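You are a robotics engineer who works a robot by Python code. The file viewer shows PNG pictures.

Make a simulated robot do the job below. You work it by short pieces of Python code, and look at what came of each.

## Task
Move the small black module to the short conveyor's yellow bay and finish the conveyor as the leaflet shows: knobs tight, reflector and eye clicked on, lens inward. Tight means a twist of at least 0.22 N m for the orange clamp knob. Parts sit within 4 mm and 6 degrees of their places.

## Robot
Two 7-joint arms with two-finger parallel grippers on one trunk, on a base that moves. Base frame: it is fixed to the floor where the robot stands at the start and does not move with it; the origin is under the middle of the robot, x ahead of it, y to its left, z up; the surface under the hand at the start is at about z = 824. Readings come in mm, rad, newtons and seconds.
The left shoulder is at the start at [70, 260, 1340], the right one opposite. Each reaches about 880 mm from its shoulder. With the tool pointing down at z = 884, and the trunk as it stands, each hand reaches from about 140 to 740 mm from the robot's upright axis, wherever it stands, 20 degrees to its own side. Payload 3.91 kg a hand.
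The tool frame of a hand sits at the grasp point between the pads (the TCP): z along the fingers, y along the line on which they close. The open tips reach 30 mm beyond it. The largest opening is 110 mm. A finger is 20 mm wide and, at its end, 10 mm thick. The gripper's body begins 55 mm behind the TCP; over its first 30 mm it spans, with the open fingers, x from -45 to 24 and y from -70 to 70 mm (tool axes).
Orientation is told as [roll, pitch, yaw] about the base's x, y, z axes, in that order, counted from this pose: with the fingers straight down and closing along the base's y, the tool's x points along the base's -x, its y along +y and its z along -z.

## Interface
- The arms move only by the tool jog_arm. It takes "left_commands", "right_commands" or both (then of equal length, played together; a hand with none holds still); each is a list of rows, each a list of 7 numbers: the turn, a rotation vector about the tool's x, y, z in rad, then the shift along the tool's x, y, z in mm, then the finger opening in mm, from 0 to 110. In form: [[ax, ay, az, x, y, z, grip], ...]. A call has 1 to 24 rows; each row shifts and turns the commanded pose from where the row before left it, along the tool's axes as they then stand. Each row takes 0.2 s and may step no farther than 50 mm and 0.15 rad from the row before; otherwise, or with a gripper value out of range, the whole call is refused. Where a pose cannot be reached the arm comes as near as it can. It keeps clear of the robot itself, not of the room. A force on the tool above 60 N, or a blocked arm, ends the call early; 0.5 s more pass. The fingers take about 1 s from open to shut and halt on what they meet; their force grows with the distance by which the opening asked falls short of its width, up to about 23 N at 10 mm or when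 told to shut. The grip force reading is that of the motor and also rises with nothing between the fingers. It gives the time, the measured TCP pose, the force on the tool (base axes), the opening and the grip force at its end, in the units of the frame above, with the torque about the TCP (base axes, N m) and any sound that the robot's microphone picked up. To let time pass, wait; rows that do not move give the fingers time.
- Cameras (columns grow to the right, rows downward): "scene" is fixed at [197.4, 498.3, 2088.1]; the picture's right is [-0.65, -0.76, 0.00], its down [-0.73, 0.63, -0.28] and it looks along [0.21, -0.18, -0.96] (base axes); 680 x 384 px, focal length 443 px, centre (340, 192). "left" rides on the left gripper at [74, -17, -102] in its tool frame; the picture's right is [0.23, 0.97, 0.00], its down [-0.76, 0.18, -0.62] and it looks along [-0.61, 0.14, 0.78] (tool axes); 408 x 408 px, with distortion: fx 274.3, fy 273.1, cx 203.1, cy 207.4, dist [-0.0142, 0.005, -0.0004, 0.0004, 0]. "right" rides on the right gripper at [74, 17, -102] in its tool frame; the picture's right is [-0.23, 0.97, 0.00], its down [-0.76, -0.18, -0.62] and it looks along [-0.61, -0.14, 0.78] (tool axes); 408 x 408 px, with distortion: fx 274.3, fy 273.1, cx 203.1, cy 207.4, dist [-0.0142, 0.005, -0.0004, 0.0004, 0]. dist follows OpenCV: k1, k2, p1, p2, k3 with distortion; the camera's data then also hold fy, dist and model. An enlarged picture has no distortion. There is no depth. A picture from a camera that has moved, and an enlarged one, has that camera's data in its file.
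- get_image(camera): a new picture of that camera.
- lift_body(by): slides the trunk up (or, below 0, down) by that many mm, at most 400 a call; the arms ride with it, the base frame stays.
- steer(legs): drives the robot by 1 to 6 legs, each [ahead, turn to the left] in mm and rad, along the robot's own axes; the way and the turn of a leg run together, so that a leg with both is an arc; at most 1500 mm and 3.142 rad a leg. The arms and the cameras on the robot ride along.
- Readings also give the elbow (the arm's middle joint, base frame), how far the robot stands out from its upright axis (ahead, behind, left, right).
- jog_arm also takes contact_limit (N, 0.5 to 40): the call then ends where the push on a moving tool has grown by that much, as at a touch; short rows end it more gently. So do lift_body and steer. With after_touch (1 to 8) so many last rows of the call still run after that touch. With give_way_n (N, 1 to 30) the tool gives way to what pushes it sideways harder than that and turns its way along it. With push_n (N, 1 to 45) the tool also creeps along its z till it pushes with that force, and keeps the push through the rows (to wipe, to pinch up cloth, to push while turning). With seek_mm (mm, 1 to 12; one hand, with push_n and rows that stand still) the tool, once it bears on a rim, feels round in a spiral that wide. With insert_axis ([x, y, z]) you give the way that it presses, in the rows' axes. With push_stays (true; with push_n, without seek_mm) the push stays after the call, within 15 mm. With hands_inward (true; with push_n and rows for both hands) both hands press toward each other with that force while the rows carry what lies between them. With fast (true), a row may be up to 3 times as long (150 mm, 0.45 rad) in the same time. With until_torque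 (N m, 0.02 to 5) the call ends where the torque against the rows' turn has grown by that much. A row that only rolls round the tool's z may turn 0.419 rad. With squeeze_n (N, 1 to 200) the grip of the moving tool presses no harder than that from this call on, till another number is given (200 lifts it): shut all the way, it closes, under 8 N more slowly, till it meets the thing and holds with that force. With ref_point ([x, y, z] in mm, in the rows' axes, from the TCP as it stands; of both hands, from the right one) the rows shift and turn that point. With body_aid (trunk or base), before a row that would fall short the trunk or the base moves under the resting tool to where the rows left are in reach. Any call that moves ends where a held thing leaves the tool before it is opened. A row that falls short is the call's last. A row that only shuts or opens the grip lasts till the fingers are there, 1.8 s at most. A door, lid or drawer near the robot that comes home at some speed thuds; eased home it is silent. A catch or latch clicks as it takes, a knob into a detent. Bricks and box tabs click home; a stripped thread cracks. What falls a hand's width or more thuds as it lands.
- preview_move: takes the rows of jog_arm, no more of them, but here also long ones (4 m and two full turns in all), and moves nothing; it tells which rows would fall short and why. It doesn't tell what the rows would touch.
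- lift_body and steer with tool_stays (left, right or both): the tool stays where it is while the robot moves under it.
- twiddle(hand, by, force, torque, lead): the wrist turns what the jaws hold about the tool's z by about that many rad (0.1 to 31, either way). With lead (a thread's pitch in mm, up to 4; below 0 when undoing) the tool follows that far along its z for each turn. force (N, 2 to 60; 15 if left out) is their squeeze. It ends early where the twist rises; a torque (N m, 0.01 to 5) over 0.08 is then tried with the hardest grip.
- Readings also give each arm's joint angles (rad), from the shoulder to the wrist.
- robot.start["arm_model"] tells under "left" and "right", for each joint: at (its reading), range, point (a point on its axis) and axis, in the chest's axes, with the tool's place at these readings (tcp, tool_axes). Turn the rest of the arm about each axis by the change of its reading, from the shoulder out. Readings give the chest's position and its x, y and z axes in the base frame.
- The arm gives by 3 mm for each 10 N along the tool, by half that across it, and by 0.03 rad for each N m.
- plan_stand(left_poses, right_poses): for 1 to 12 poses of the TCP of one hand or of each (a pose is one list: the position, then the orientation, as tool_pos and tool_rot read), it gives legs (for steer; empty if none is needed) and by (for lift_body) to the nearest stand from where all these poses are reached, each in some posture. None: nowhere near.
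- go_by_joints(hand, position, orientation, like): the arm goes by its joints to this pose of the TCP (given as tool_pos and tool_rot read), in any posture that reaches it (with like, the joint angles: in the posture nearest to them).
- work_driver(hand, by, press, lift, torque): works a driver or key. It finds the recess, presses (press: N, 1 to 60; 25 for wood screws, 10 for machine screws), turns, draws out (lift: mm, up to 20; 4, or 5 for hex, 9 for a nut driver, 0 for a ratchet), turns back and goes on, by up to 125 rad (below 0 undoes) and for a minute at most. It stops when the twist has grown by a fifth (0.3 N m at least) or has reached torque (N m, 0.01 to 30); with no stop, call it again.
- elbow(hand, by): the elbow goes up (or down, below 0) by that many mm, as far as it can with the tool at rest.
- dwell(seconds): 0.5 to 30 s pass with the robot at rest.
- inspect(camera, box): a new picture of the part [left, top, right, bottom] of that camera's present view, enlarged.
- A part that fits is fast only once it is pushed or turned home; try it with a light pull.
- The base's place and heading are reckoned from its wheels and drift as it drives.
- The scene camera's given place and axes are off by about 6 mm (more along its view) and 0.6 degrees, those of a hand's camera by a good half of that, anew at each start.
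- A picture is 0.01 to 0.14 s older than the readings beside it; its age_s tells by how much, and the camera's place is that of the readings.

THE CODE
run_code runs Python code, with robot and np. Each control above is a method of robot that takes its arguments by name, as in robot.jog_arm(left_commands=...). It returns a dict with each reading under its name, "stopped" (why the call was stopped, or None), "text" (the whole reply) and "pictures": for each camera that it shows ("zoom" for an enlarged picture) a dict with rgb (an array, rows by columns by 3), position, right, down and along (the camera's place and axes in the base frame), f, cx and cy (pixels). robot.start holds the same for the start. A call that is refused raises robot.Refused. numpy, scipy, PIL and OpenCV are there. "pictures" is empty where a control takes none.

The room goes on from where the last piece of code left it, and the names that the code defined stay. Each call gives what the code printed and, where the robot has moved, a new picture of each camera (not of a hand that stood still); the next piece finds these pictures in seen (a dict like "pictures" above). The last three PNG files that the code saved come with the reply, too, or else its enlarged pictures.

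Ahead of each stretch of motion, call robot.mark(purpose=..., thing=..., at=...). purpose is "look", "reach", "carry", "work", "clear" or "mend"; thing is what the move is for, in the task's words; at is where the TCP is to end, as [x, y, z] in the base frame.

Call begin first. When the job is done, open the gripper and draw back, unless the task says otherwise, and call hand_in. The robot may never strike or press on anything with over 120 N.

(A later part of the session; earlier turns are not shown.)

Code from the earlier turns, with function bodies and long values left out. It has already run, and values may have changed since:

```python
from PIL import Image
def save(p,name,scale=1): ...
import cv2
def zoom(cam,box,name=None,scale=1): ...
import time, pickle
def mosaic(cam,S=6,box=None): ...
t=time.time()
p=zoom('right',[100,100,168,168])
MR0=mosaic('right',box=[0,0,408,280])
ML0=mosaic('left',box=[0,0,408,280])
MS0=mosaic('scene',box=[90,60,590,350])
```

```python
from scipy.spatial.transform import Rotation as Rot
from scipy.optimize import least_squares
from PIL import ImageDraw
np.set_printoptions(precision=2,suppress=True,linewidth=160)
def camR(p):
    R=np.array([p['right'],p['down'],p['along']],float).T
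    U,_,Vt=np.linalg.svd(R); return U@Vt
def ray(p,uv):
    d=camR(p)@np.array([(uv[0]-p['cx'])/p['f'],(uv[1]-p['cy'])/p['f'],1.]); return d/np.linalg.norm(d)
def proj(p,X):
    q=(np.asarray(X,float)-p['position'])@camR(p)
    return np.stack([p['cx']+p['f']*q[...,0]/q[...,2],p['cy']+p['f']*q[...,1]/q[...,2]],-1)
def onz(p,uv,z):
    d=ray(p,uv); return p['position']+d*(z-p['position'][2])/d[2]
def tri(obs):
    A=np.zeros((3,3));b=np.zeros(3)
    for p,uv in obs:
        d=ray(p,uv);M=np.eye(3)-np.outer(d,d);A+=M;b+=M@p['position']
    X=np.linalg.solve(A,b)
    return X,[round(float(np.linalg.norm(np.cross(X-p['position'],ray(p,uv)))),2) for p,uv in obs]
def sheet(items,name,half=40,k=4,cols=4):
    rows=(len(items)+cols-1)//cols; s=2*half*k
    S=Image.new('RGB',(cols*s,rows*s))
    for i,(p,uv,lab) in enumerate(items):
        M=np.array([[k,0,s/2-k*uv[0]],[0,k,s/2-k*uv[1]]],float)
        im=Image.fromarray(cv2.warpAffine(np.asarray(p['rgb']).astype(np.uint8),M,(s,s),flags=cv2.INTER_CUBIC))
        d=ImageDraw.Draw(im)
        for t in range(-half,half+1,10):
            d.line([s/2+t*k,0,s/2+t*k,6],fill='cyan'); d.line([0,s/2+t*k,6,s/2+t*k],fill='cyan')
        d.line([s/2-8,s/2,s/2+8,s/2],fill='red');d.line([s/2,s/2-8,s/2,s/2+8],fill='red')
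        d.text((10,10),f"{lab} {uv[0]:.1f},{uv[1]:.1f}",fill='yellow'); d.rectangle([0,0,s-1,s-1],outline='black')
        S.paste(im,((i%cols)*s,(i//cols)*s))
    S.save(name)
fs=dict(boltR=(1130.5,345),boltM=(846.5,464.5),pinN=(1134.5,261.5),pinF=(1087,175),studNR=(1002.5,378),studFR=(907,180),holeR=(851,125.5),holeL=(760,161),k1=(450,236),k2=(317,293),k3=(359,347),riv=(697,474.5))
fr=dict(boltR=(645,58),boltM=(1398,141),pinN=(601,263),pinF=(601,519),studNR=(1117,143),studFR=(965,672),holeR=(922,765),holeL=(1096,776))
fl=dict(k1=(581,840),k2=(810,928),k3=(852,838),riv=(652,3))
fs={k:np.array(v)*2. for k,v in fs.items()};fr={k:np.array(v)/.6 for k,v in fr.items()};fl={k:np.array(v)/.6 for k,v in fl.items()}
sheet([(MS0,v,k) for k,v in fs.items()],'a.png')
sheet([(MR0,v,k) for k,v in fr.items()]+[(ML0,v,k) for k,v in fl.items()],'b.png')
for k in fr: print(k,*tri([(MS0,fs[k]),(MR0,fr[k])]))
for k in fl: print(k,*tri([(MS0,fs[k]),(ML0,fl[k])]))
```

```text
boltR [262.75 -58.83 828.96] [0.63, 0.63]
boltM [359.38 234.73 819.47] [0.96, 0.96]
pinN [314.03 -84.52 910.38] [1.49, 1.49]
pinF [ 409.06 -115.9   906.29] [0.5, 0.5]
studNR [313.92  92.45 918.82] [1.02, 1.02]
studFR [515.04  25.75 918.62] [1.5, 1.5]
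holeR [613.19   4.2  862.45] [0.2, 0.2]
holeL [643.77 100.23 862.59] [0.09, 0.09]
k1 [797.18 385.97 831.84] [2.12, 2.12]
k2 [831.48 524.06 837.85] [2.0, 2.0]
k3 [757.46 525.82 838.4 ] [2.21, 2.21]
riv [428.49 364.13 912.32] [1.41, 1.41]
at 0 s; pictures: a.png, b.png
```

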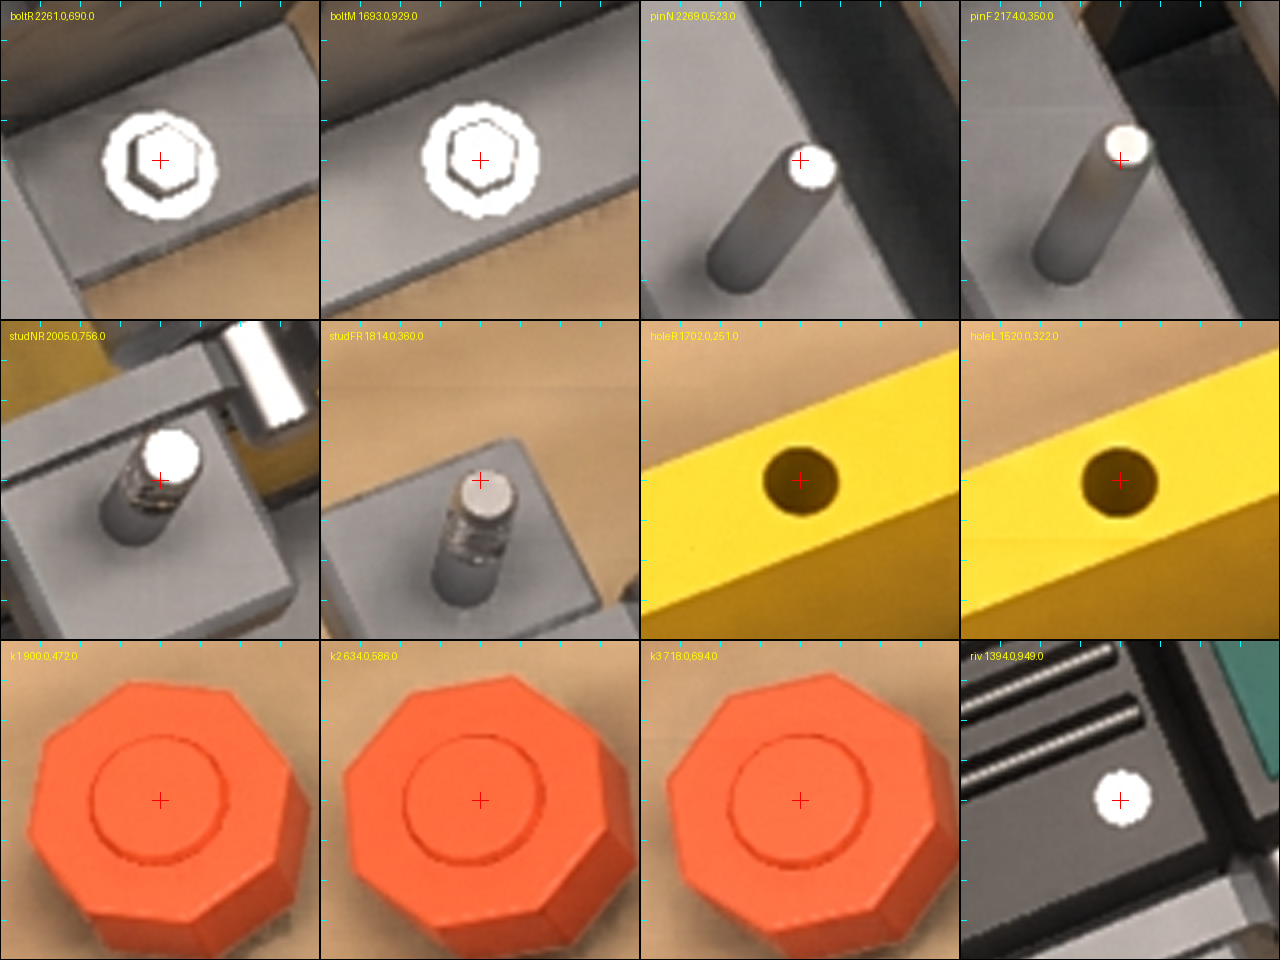

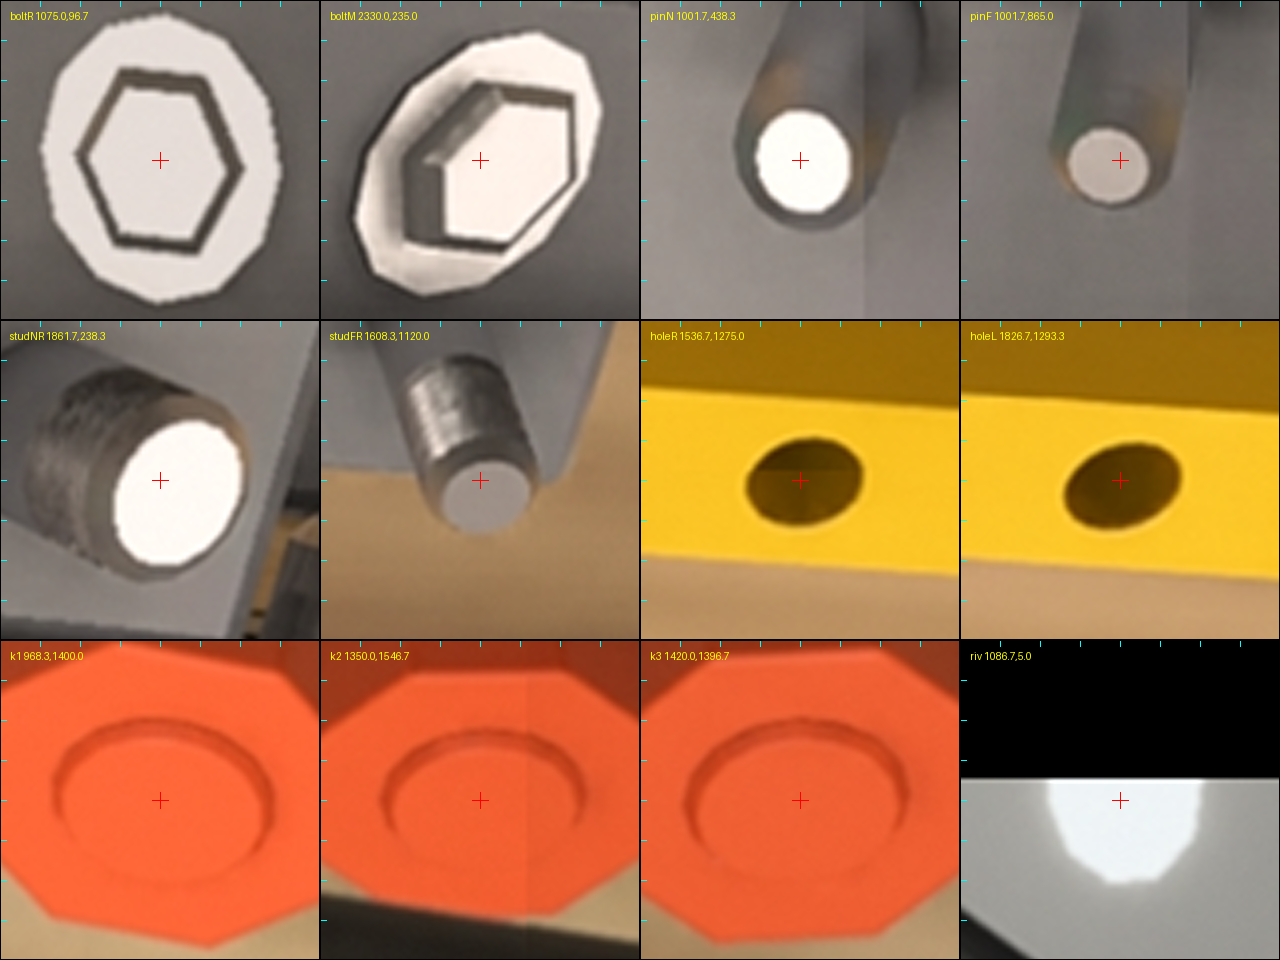

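```python
R0=np.diag([-1.,1,-1])
def toolR(rpy): return Rot.from_euler('xyz',rpy).as_matrix()@R0
def pose(r,h): return np.array(r[h+'_tool_pos'],float),toolR(r[h+'_tool_rot'])
st=robot.start
for h,M in (('right',MR0),('left',ML0)):
    P,R=pose(st,h)
    print(h,R.T@(M['position']-P)); print(np.round(R.T@camR(M),4))
    for x in (10,-10):
        for y in (-55,55):
            print(x,y,proj(M,P+R@[x,y,30])*.6)
sheet([(MR0,np.array(v)/.6,'') for v in [(372,644),(420,735),(1078,500),(1078,620)]]+[(ML0,np.array(v)/.6,'') for v in [(366,477),(366,590),(1088,633),(1040,725)]],'a.png',half=80,k=2)
print(st['right_tool_pos'],st['right_tool_rot'])
```

```text
right [  73.5    17.7  -102.28]
[[-0.23 -0.76 -0.61]
 [ 0.97 -0.18 -0.14]
 [ 0.   -0.62  0.78]]
10 -55 [367.72 608.34]
10 55 [1100.08  451.46]
-10 -55 [421.93 709.91]
-10 55 [1100.23  576.64]
left [  73.52  -17.93 -101.58]
[[ 0.23 -0.76 -0.61]
 [ 0.97  0.18  0.14]
 [ 0.   -0.62  0.78]]
10 -55 [365.79 454.57]
10 55 [1100.45  611.43]
-10 -55 [365.56 579.81]
-10 55 [1045.76  713.21]
[314.0, -36.8, 1191.2] [0.001, 0.0, 0.0]
at 0 s; pictures: a.png
```

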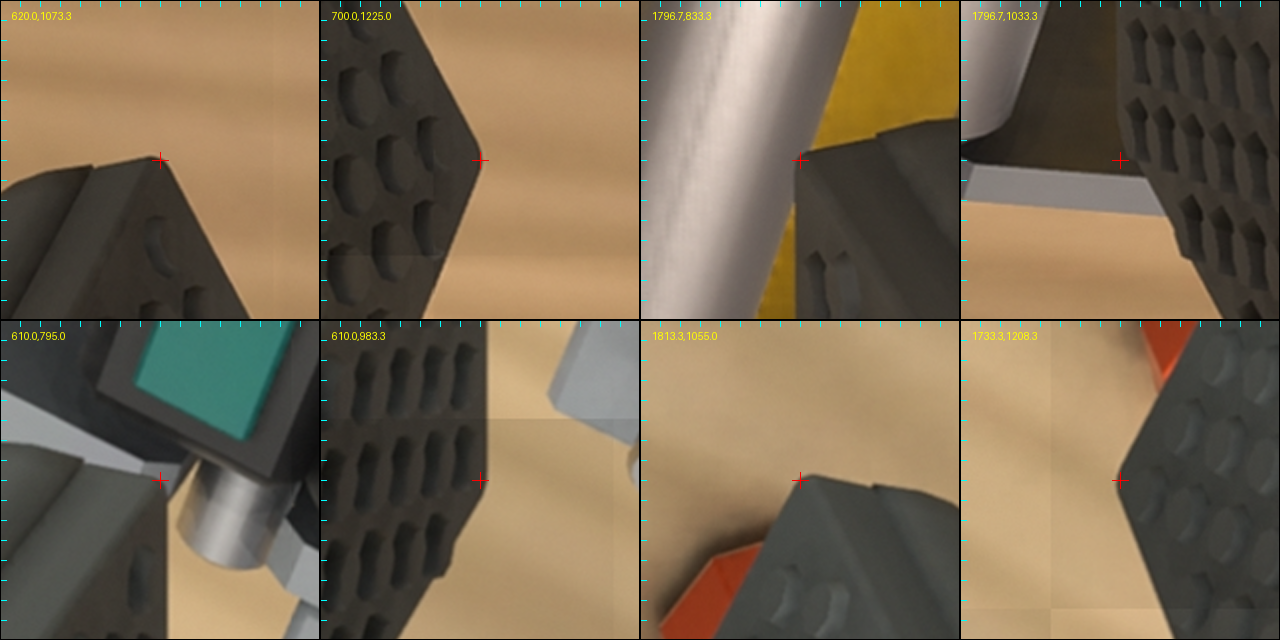

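```python
Z1=zoom('scene',[380,100,680,384],'a.png',2)
Z2=zoom('scene',[0,130,300,384],'b.png',2)
Z3=zoom('scene',[400,0,680,158],'c.png',2)
```

```text
at 0 s; pictures: a.png, b.png, c.png
```

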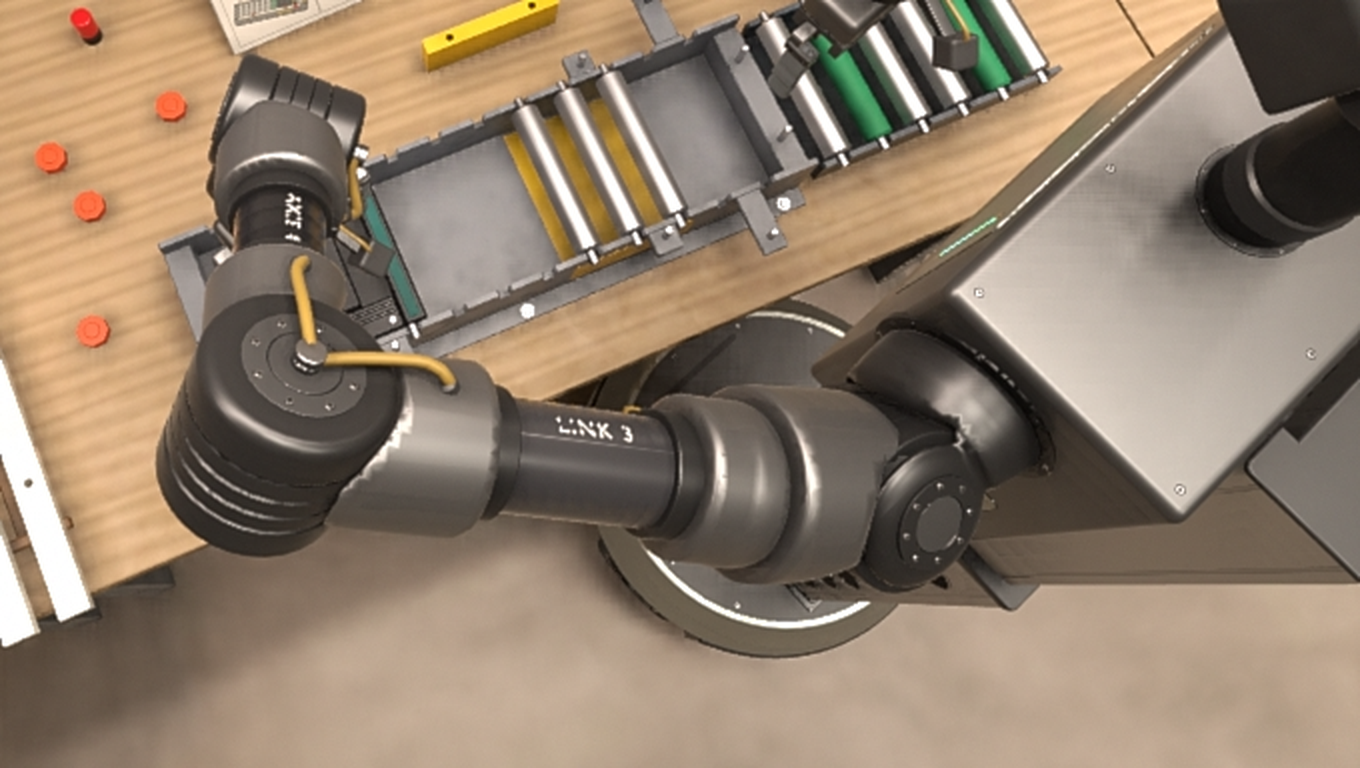

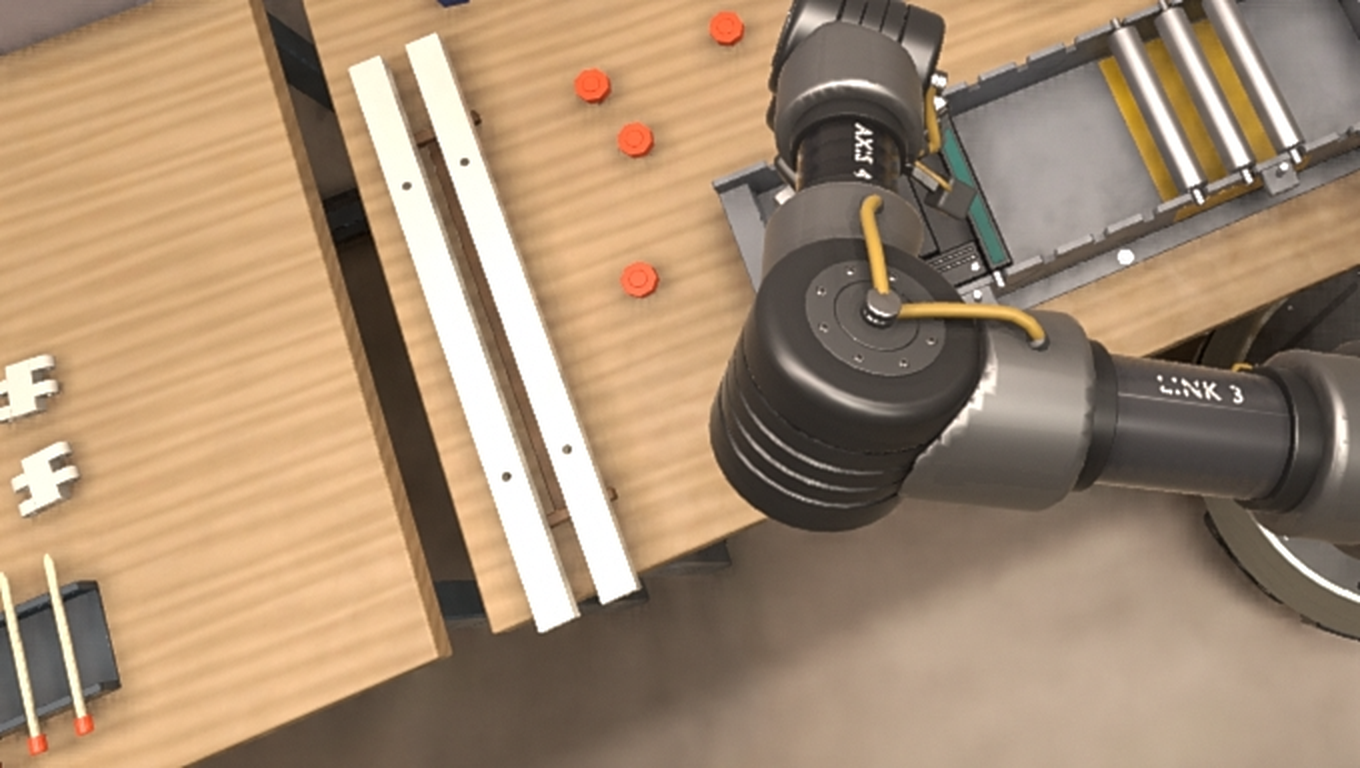

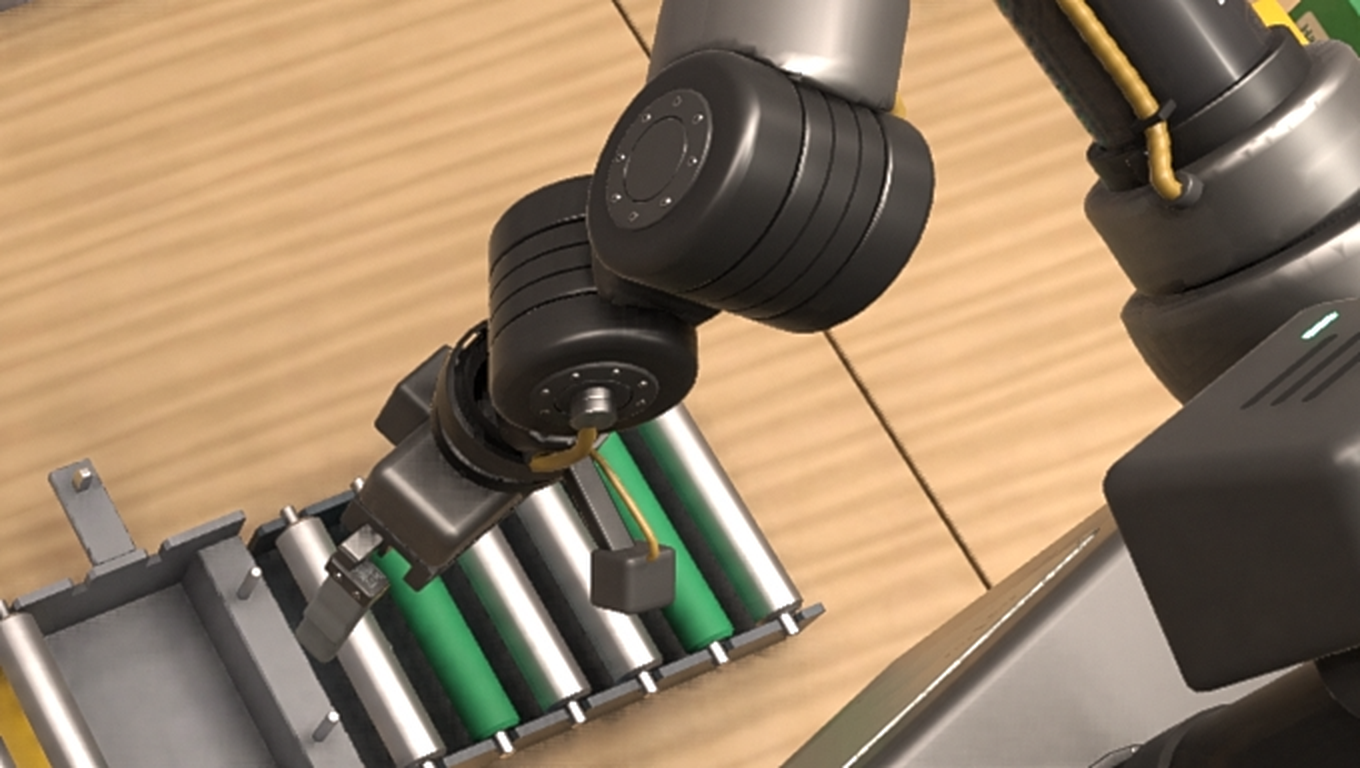

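```python
def crop(p,box,name,k=2,step=50):
    im=Image.fromarray(p['rgb'][box[1]:box[3],box[0]:box[2]]).resize((int((box[2]-box[0])*k),int((box[3]-box[1])*k)),Image.BICUBIC)
    d=ImageDraw.Draw(im)
    for x in range((box[0]//step+1)*step,box[2],step):
        d.line([(x-box[0]+.5)*k,0,(x-box[0]+.5)*k,8],fill='cyan'); d.text(((x-box[0])*k+2,8),str(x),fill='cyan')
    for y in range((box[1]//step+1)*step,box[3],step):
        d.line([0,(y-box[1]+.5)*k,8,(y-box[1]+.5)*k],fill='cyan'); d.text((10,(y-box[1])*k-4),str(y),fill='cyan')
    im.save(name)
crop(MR0,[900,0,1700,400],'a.png',2)
crop(MR0,[900,850,1700,1250],'b.png',2)
crop(ML0,[0,450,1500,1300],'c.png',1)
```

```text
at 0 s; pictures: a.png, b.png, c.png
```

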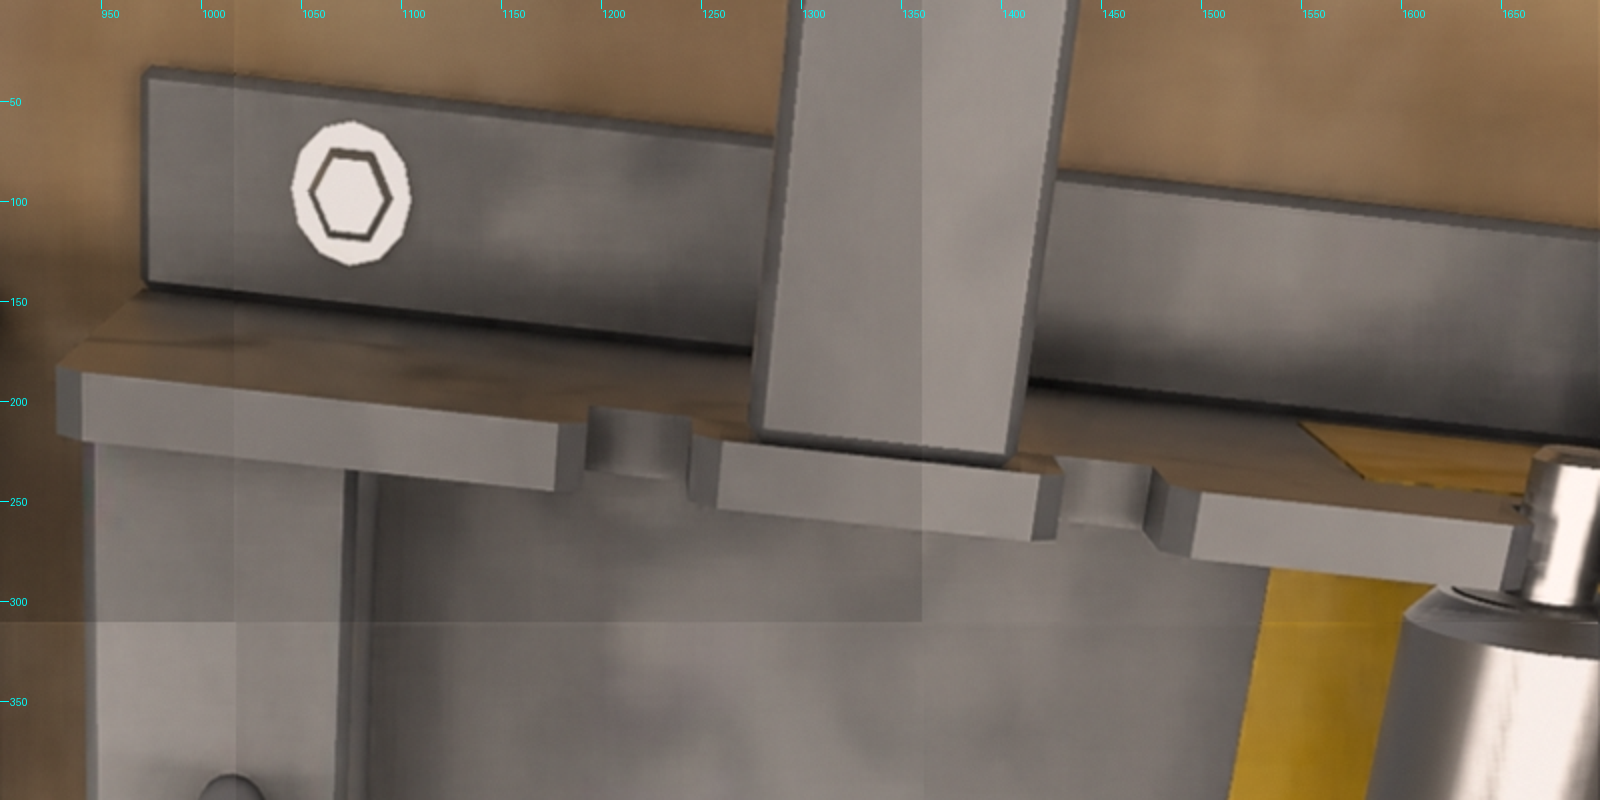

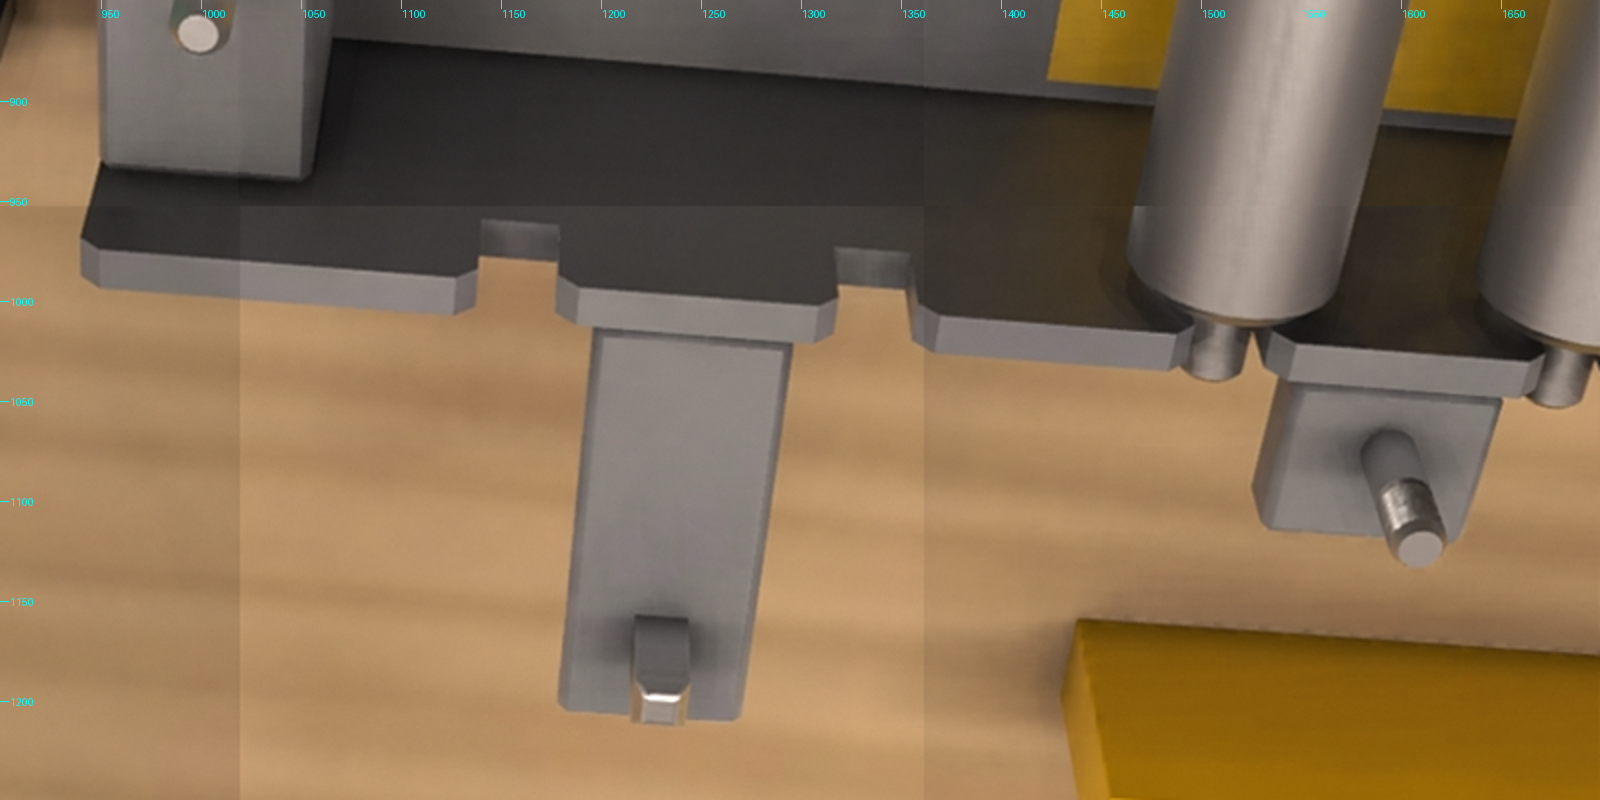

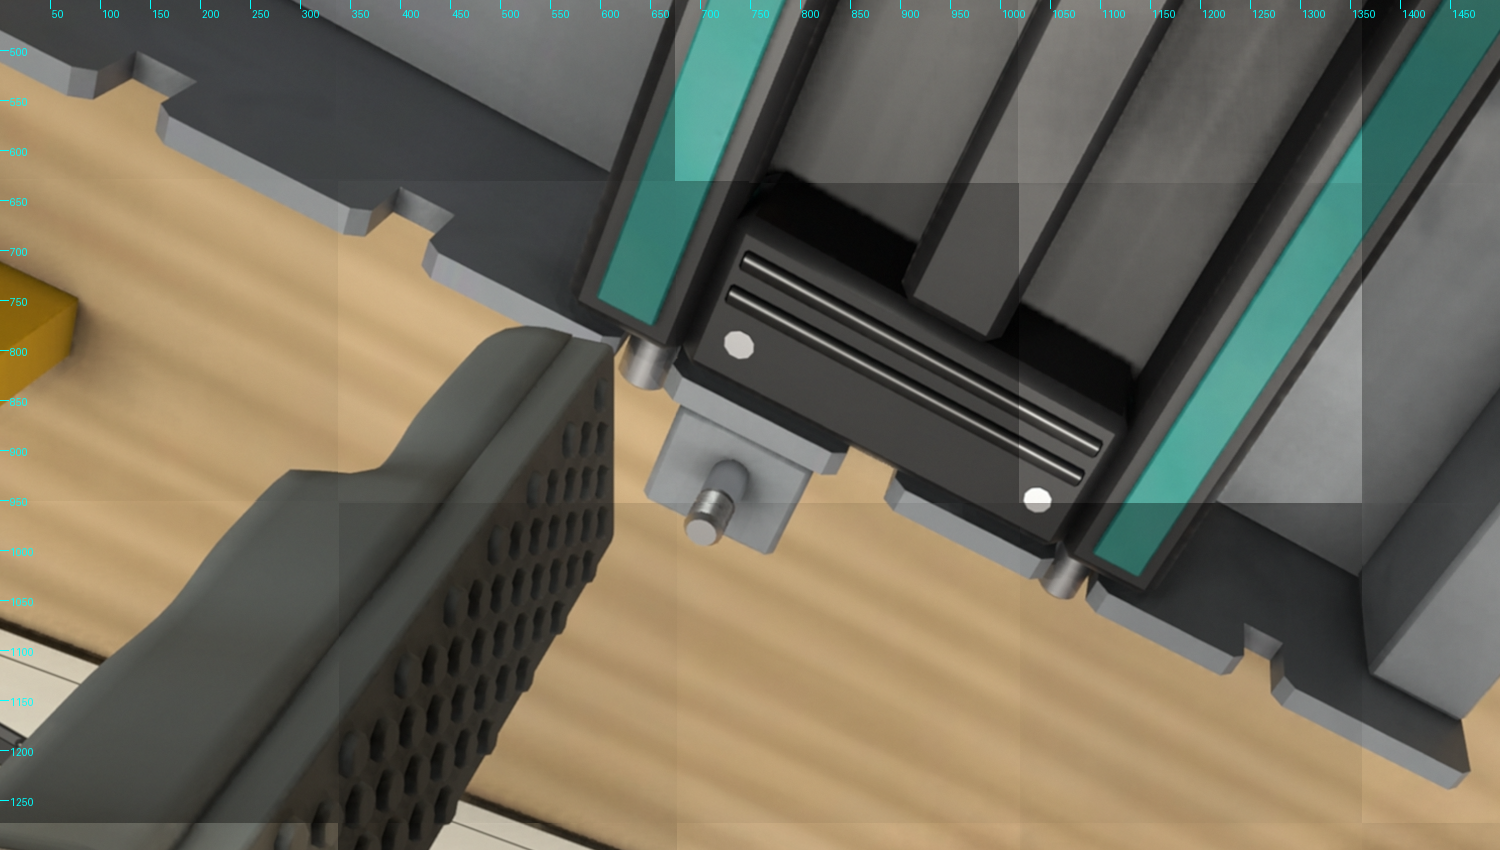

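```python
crop(MS0,[1300,380,1900,700],'a.png',2.6)
crop(MS0,[1350,720,1950,1060],'b.png',2.6)
crop(ML0,[1200,0,2100,620],'c.png',1.7)
```

```text
at 0 s; pictures: a.png, b.png, c.png
```

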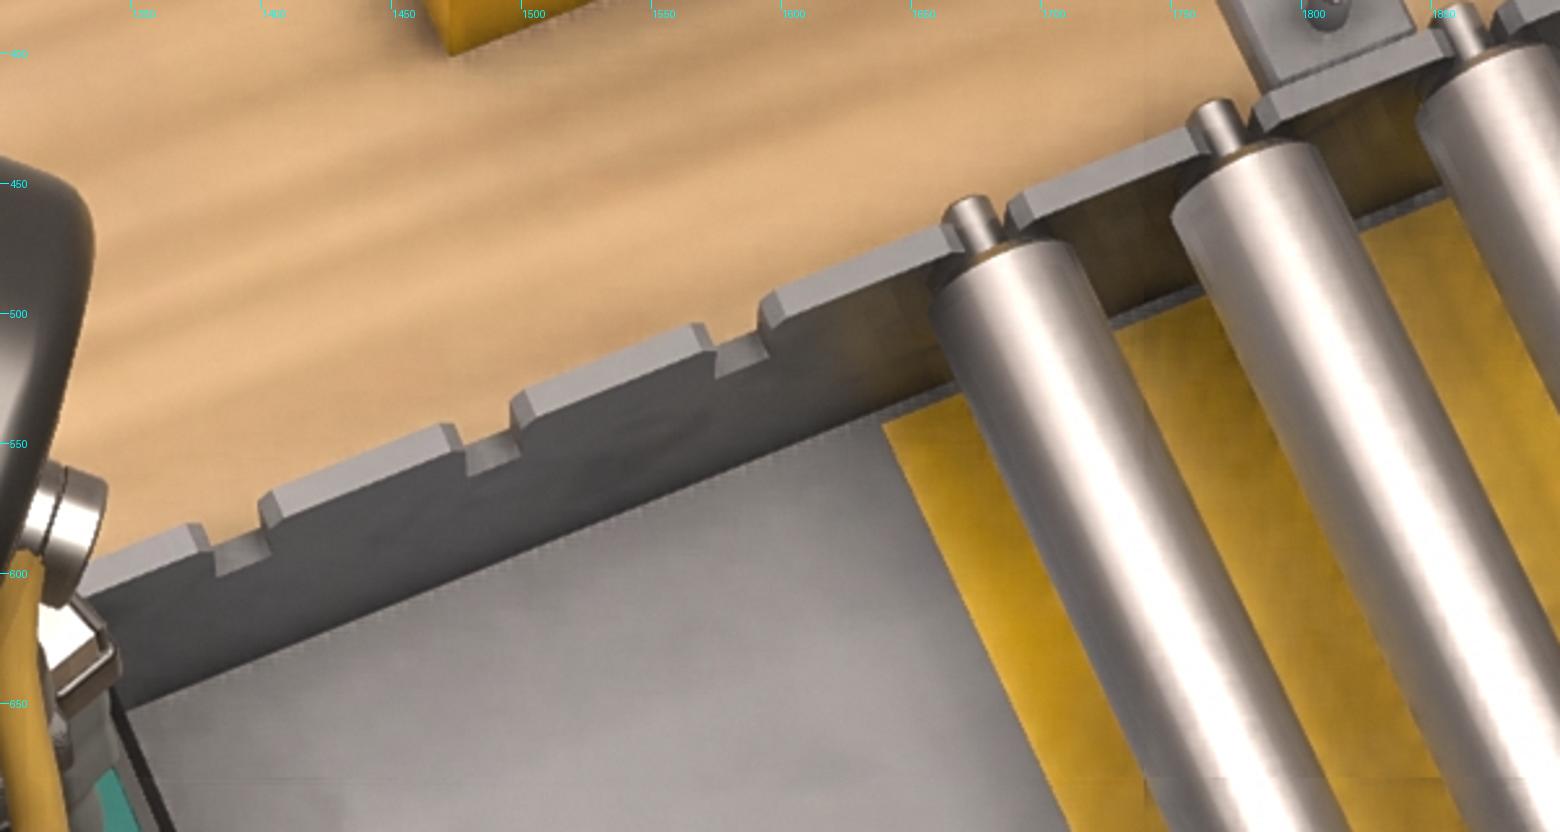

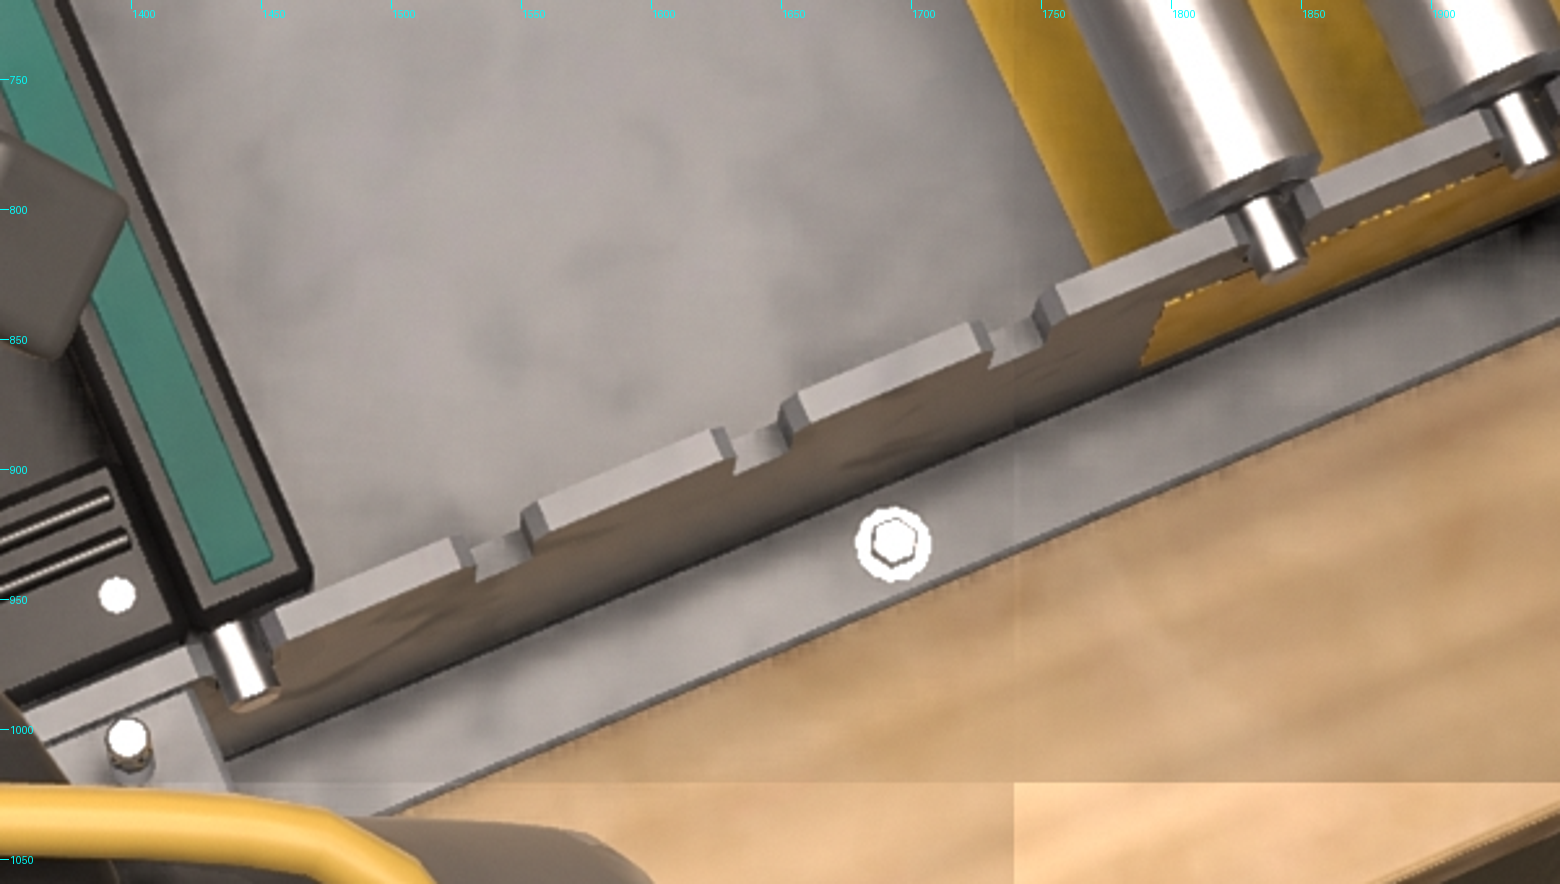

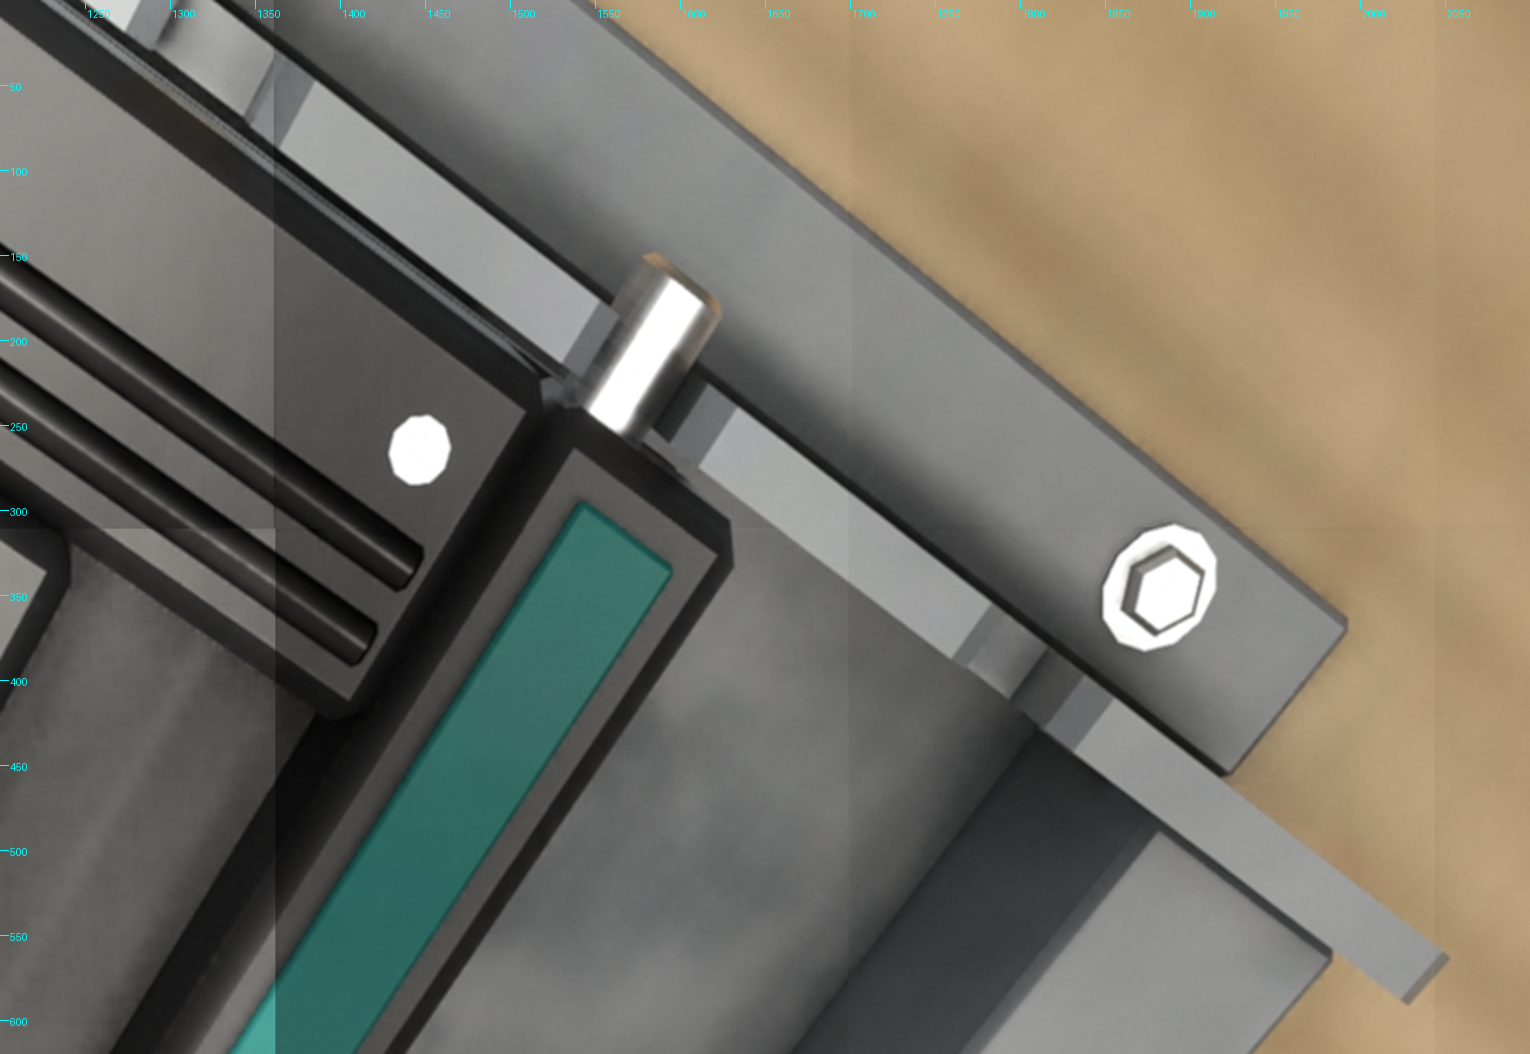

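```python
crop(MS0,[1850,180,2450,520],'a.png',2.6)
crop(MS0,[1950,520,2550,860],'b.png',2.6)
crop(MR0,[1650,150,2448,450],'c.png',2)
```

```text
at 0 s; pictures: a.png, b.png, c.png
```

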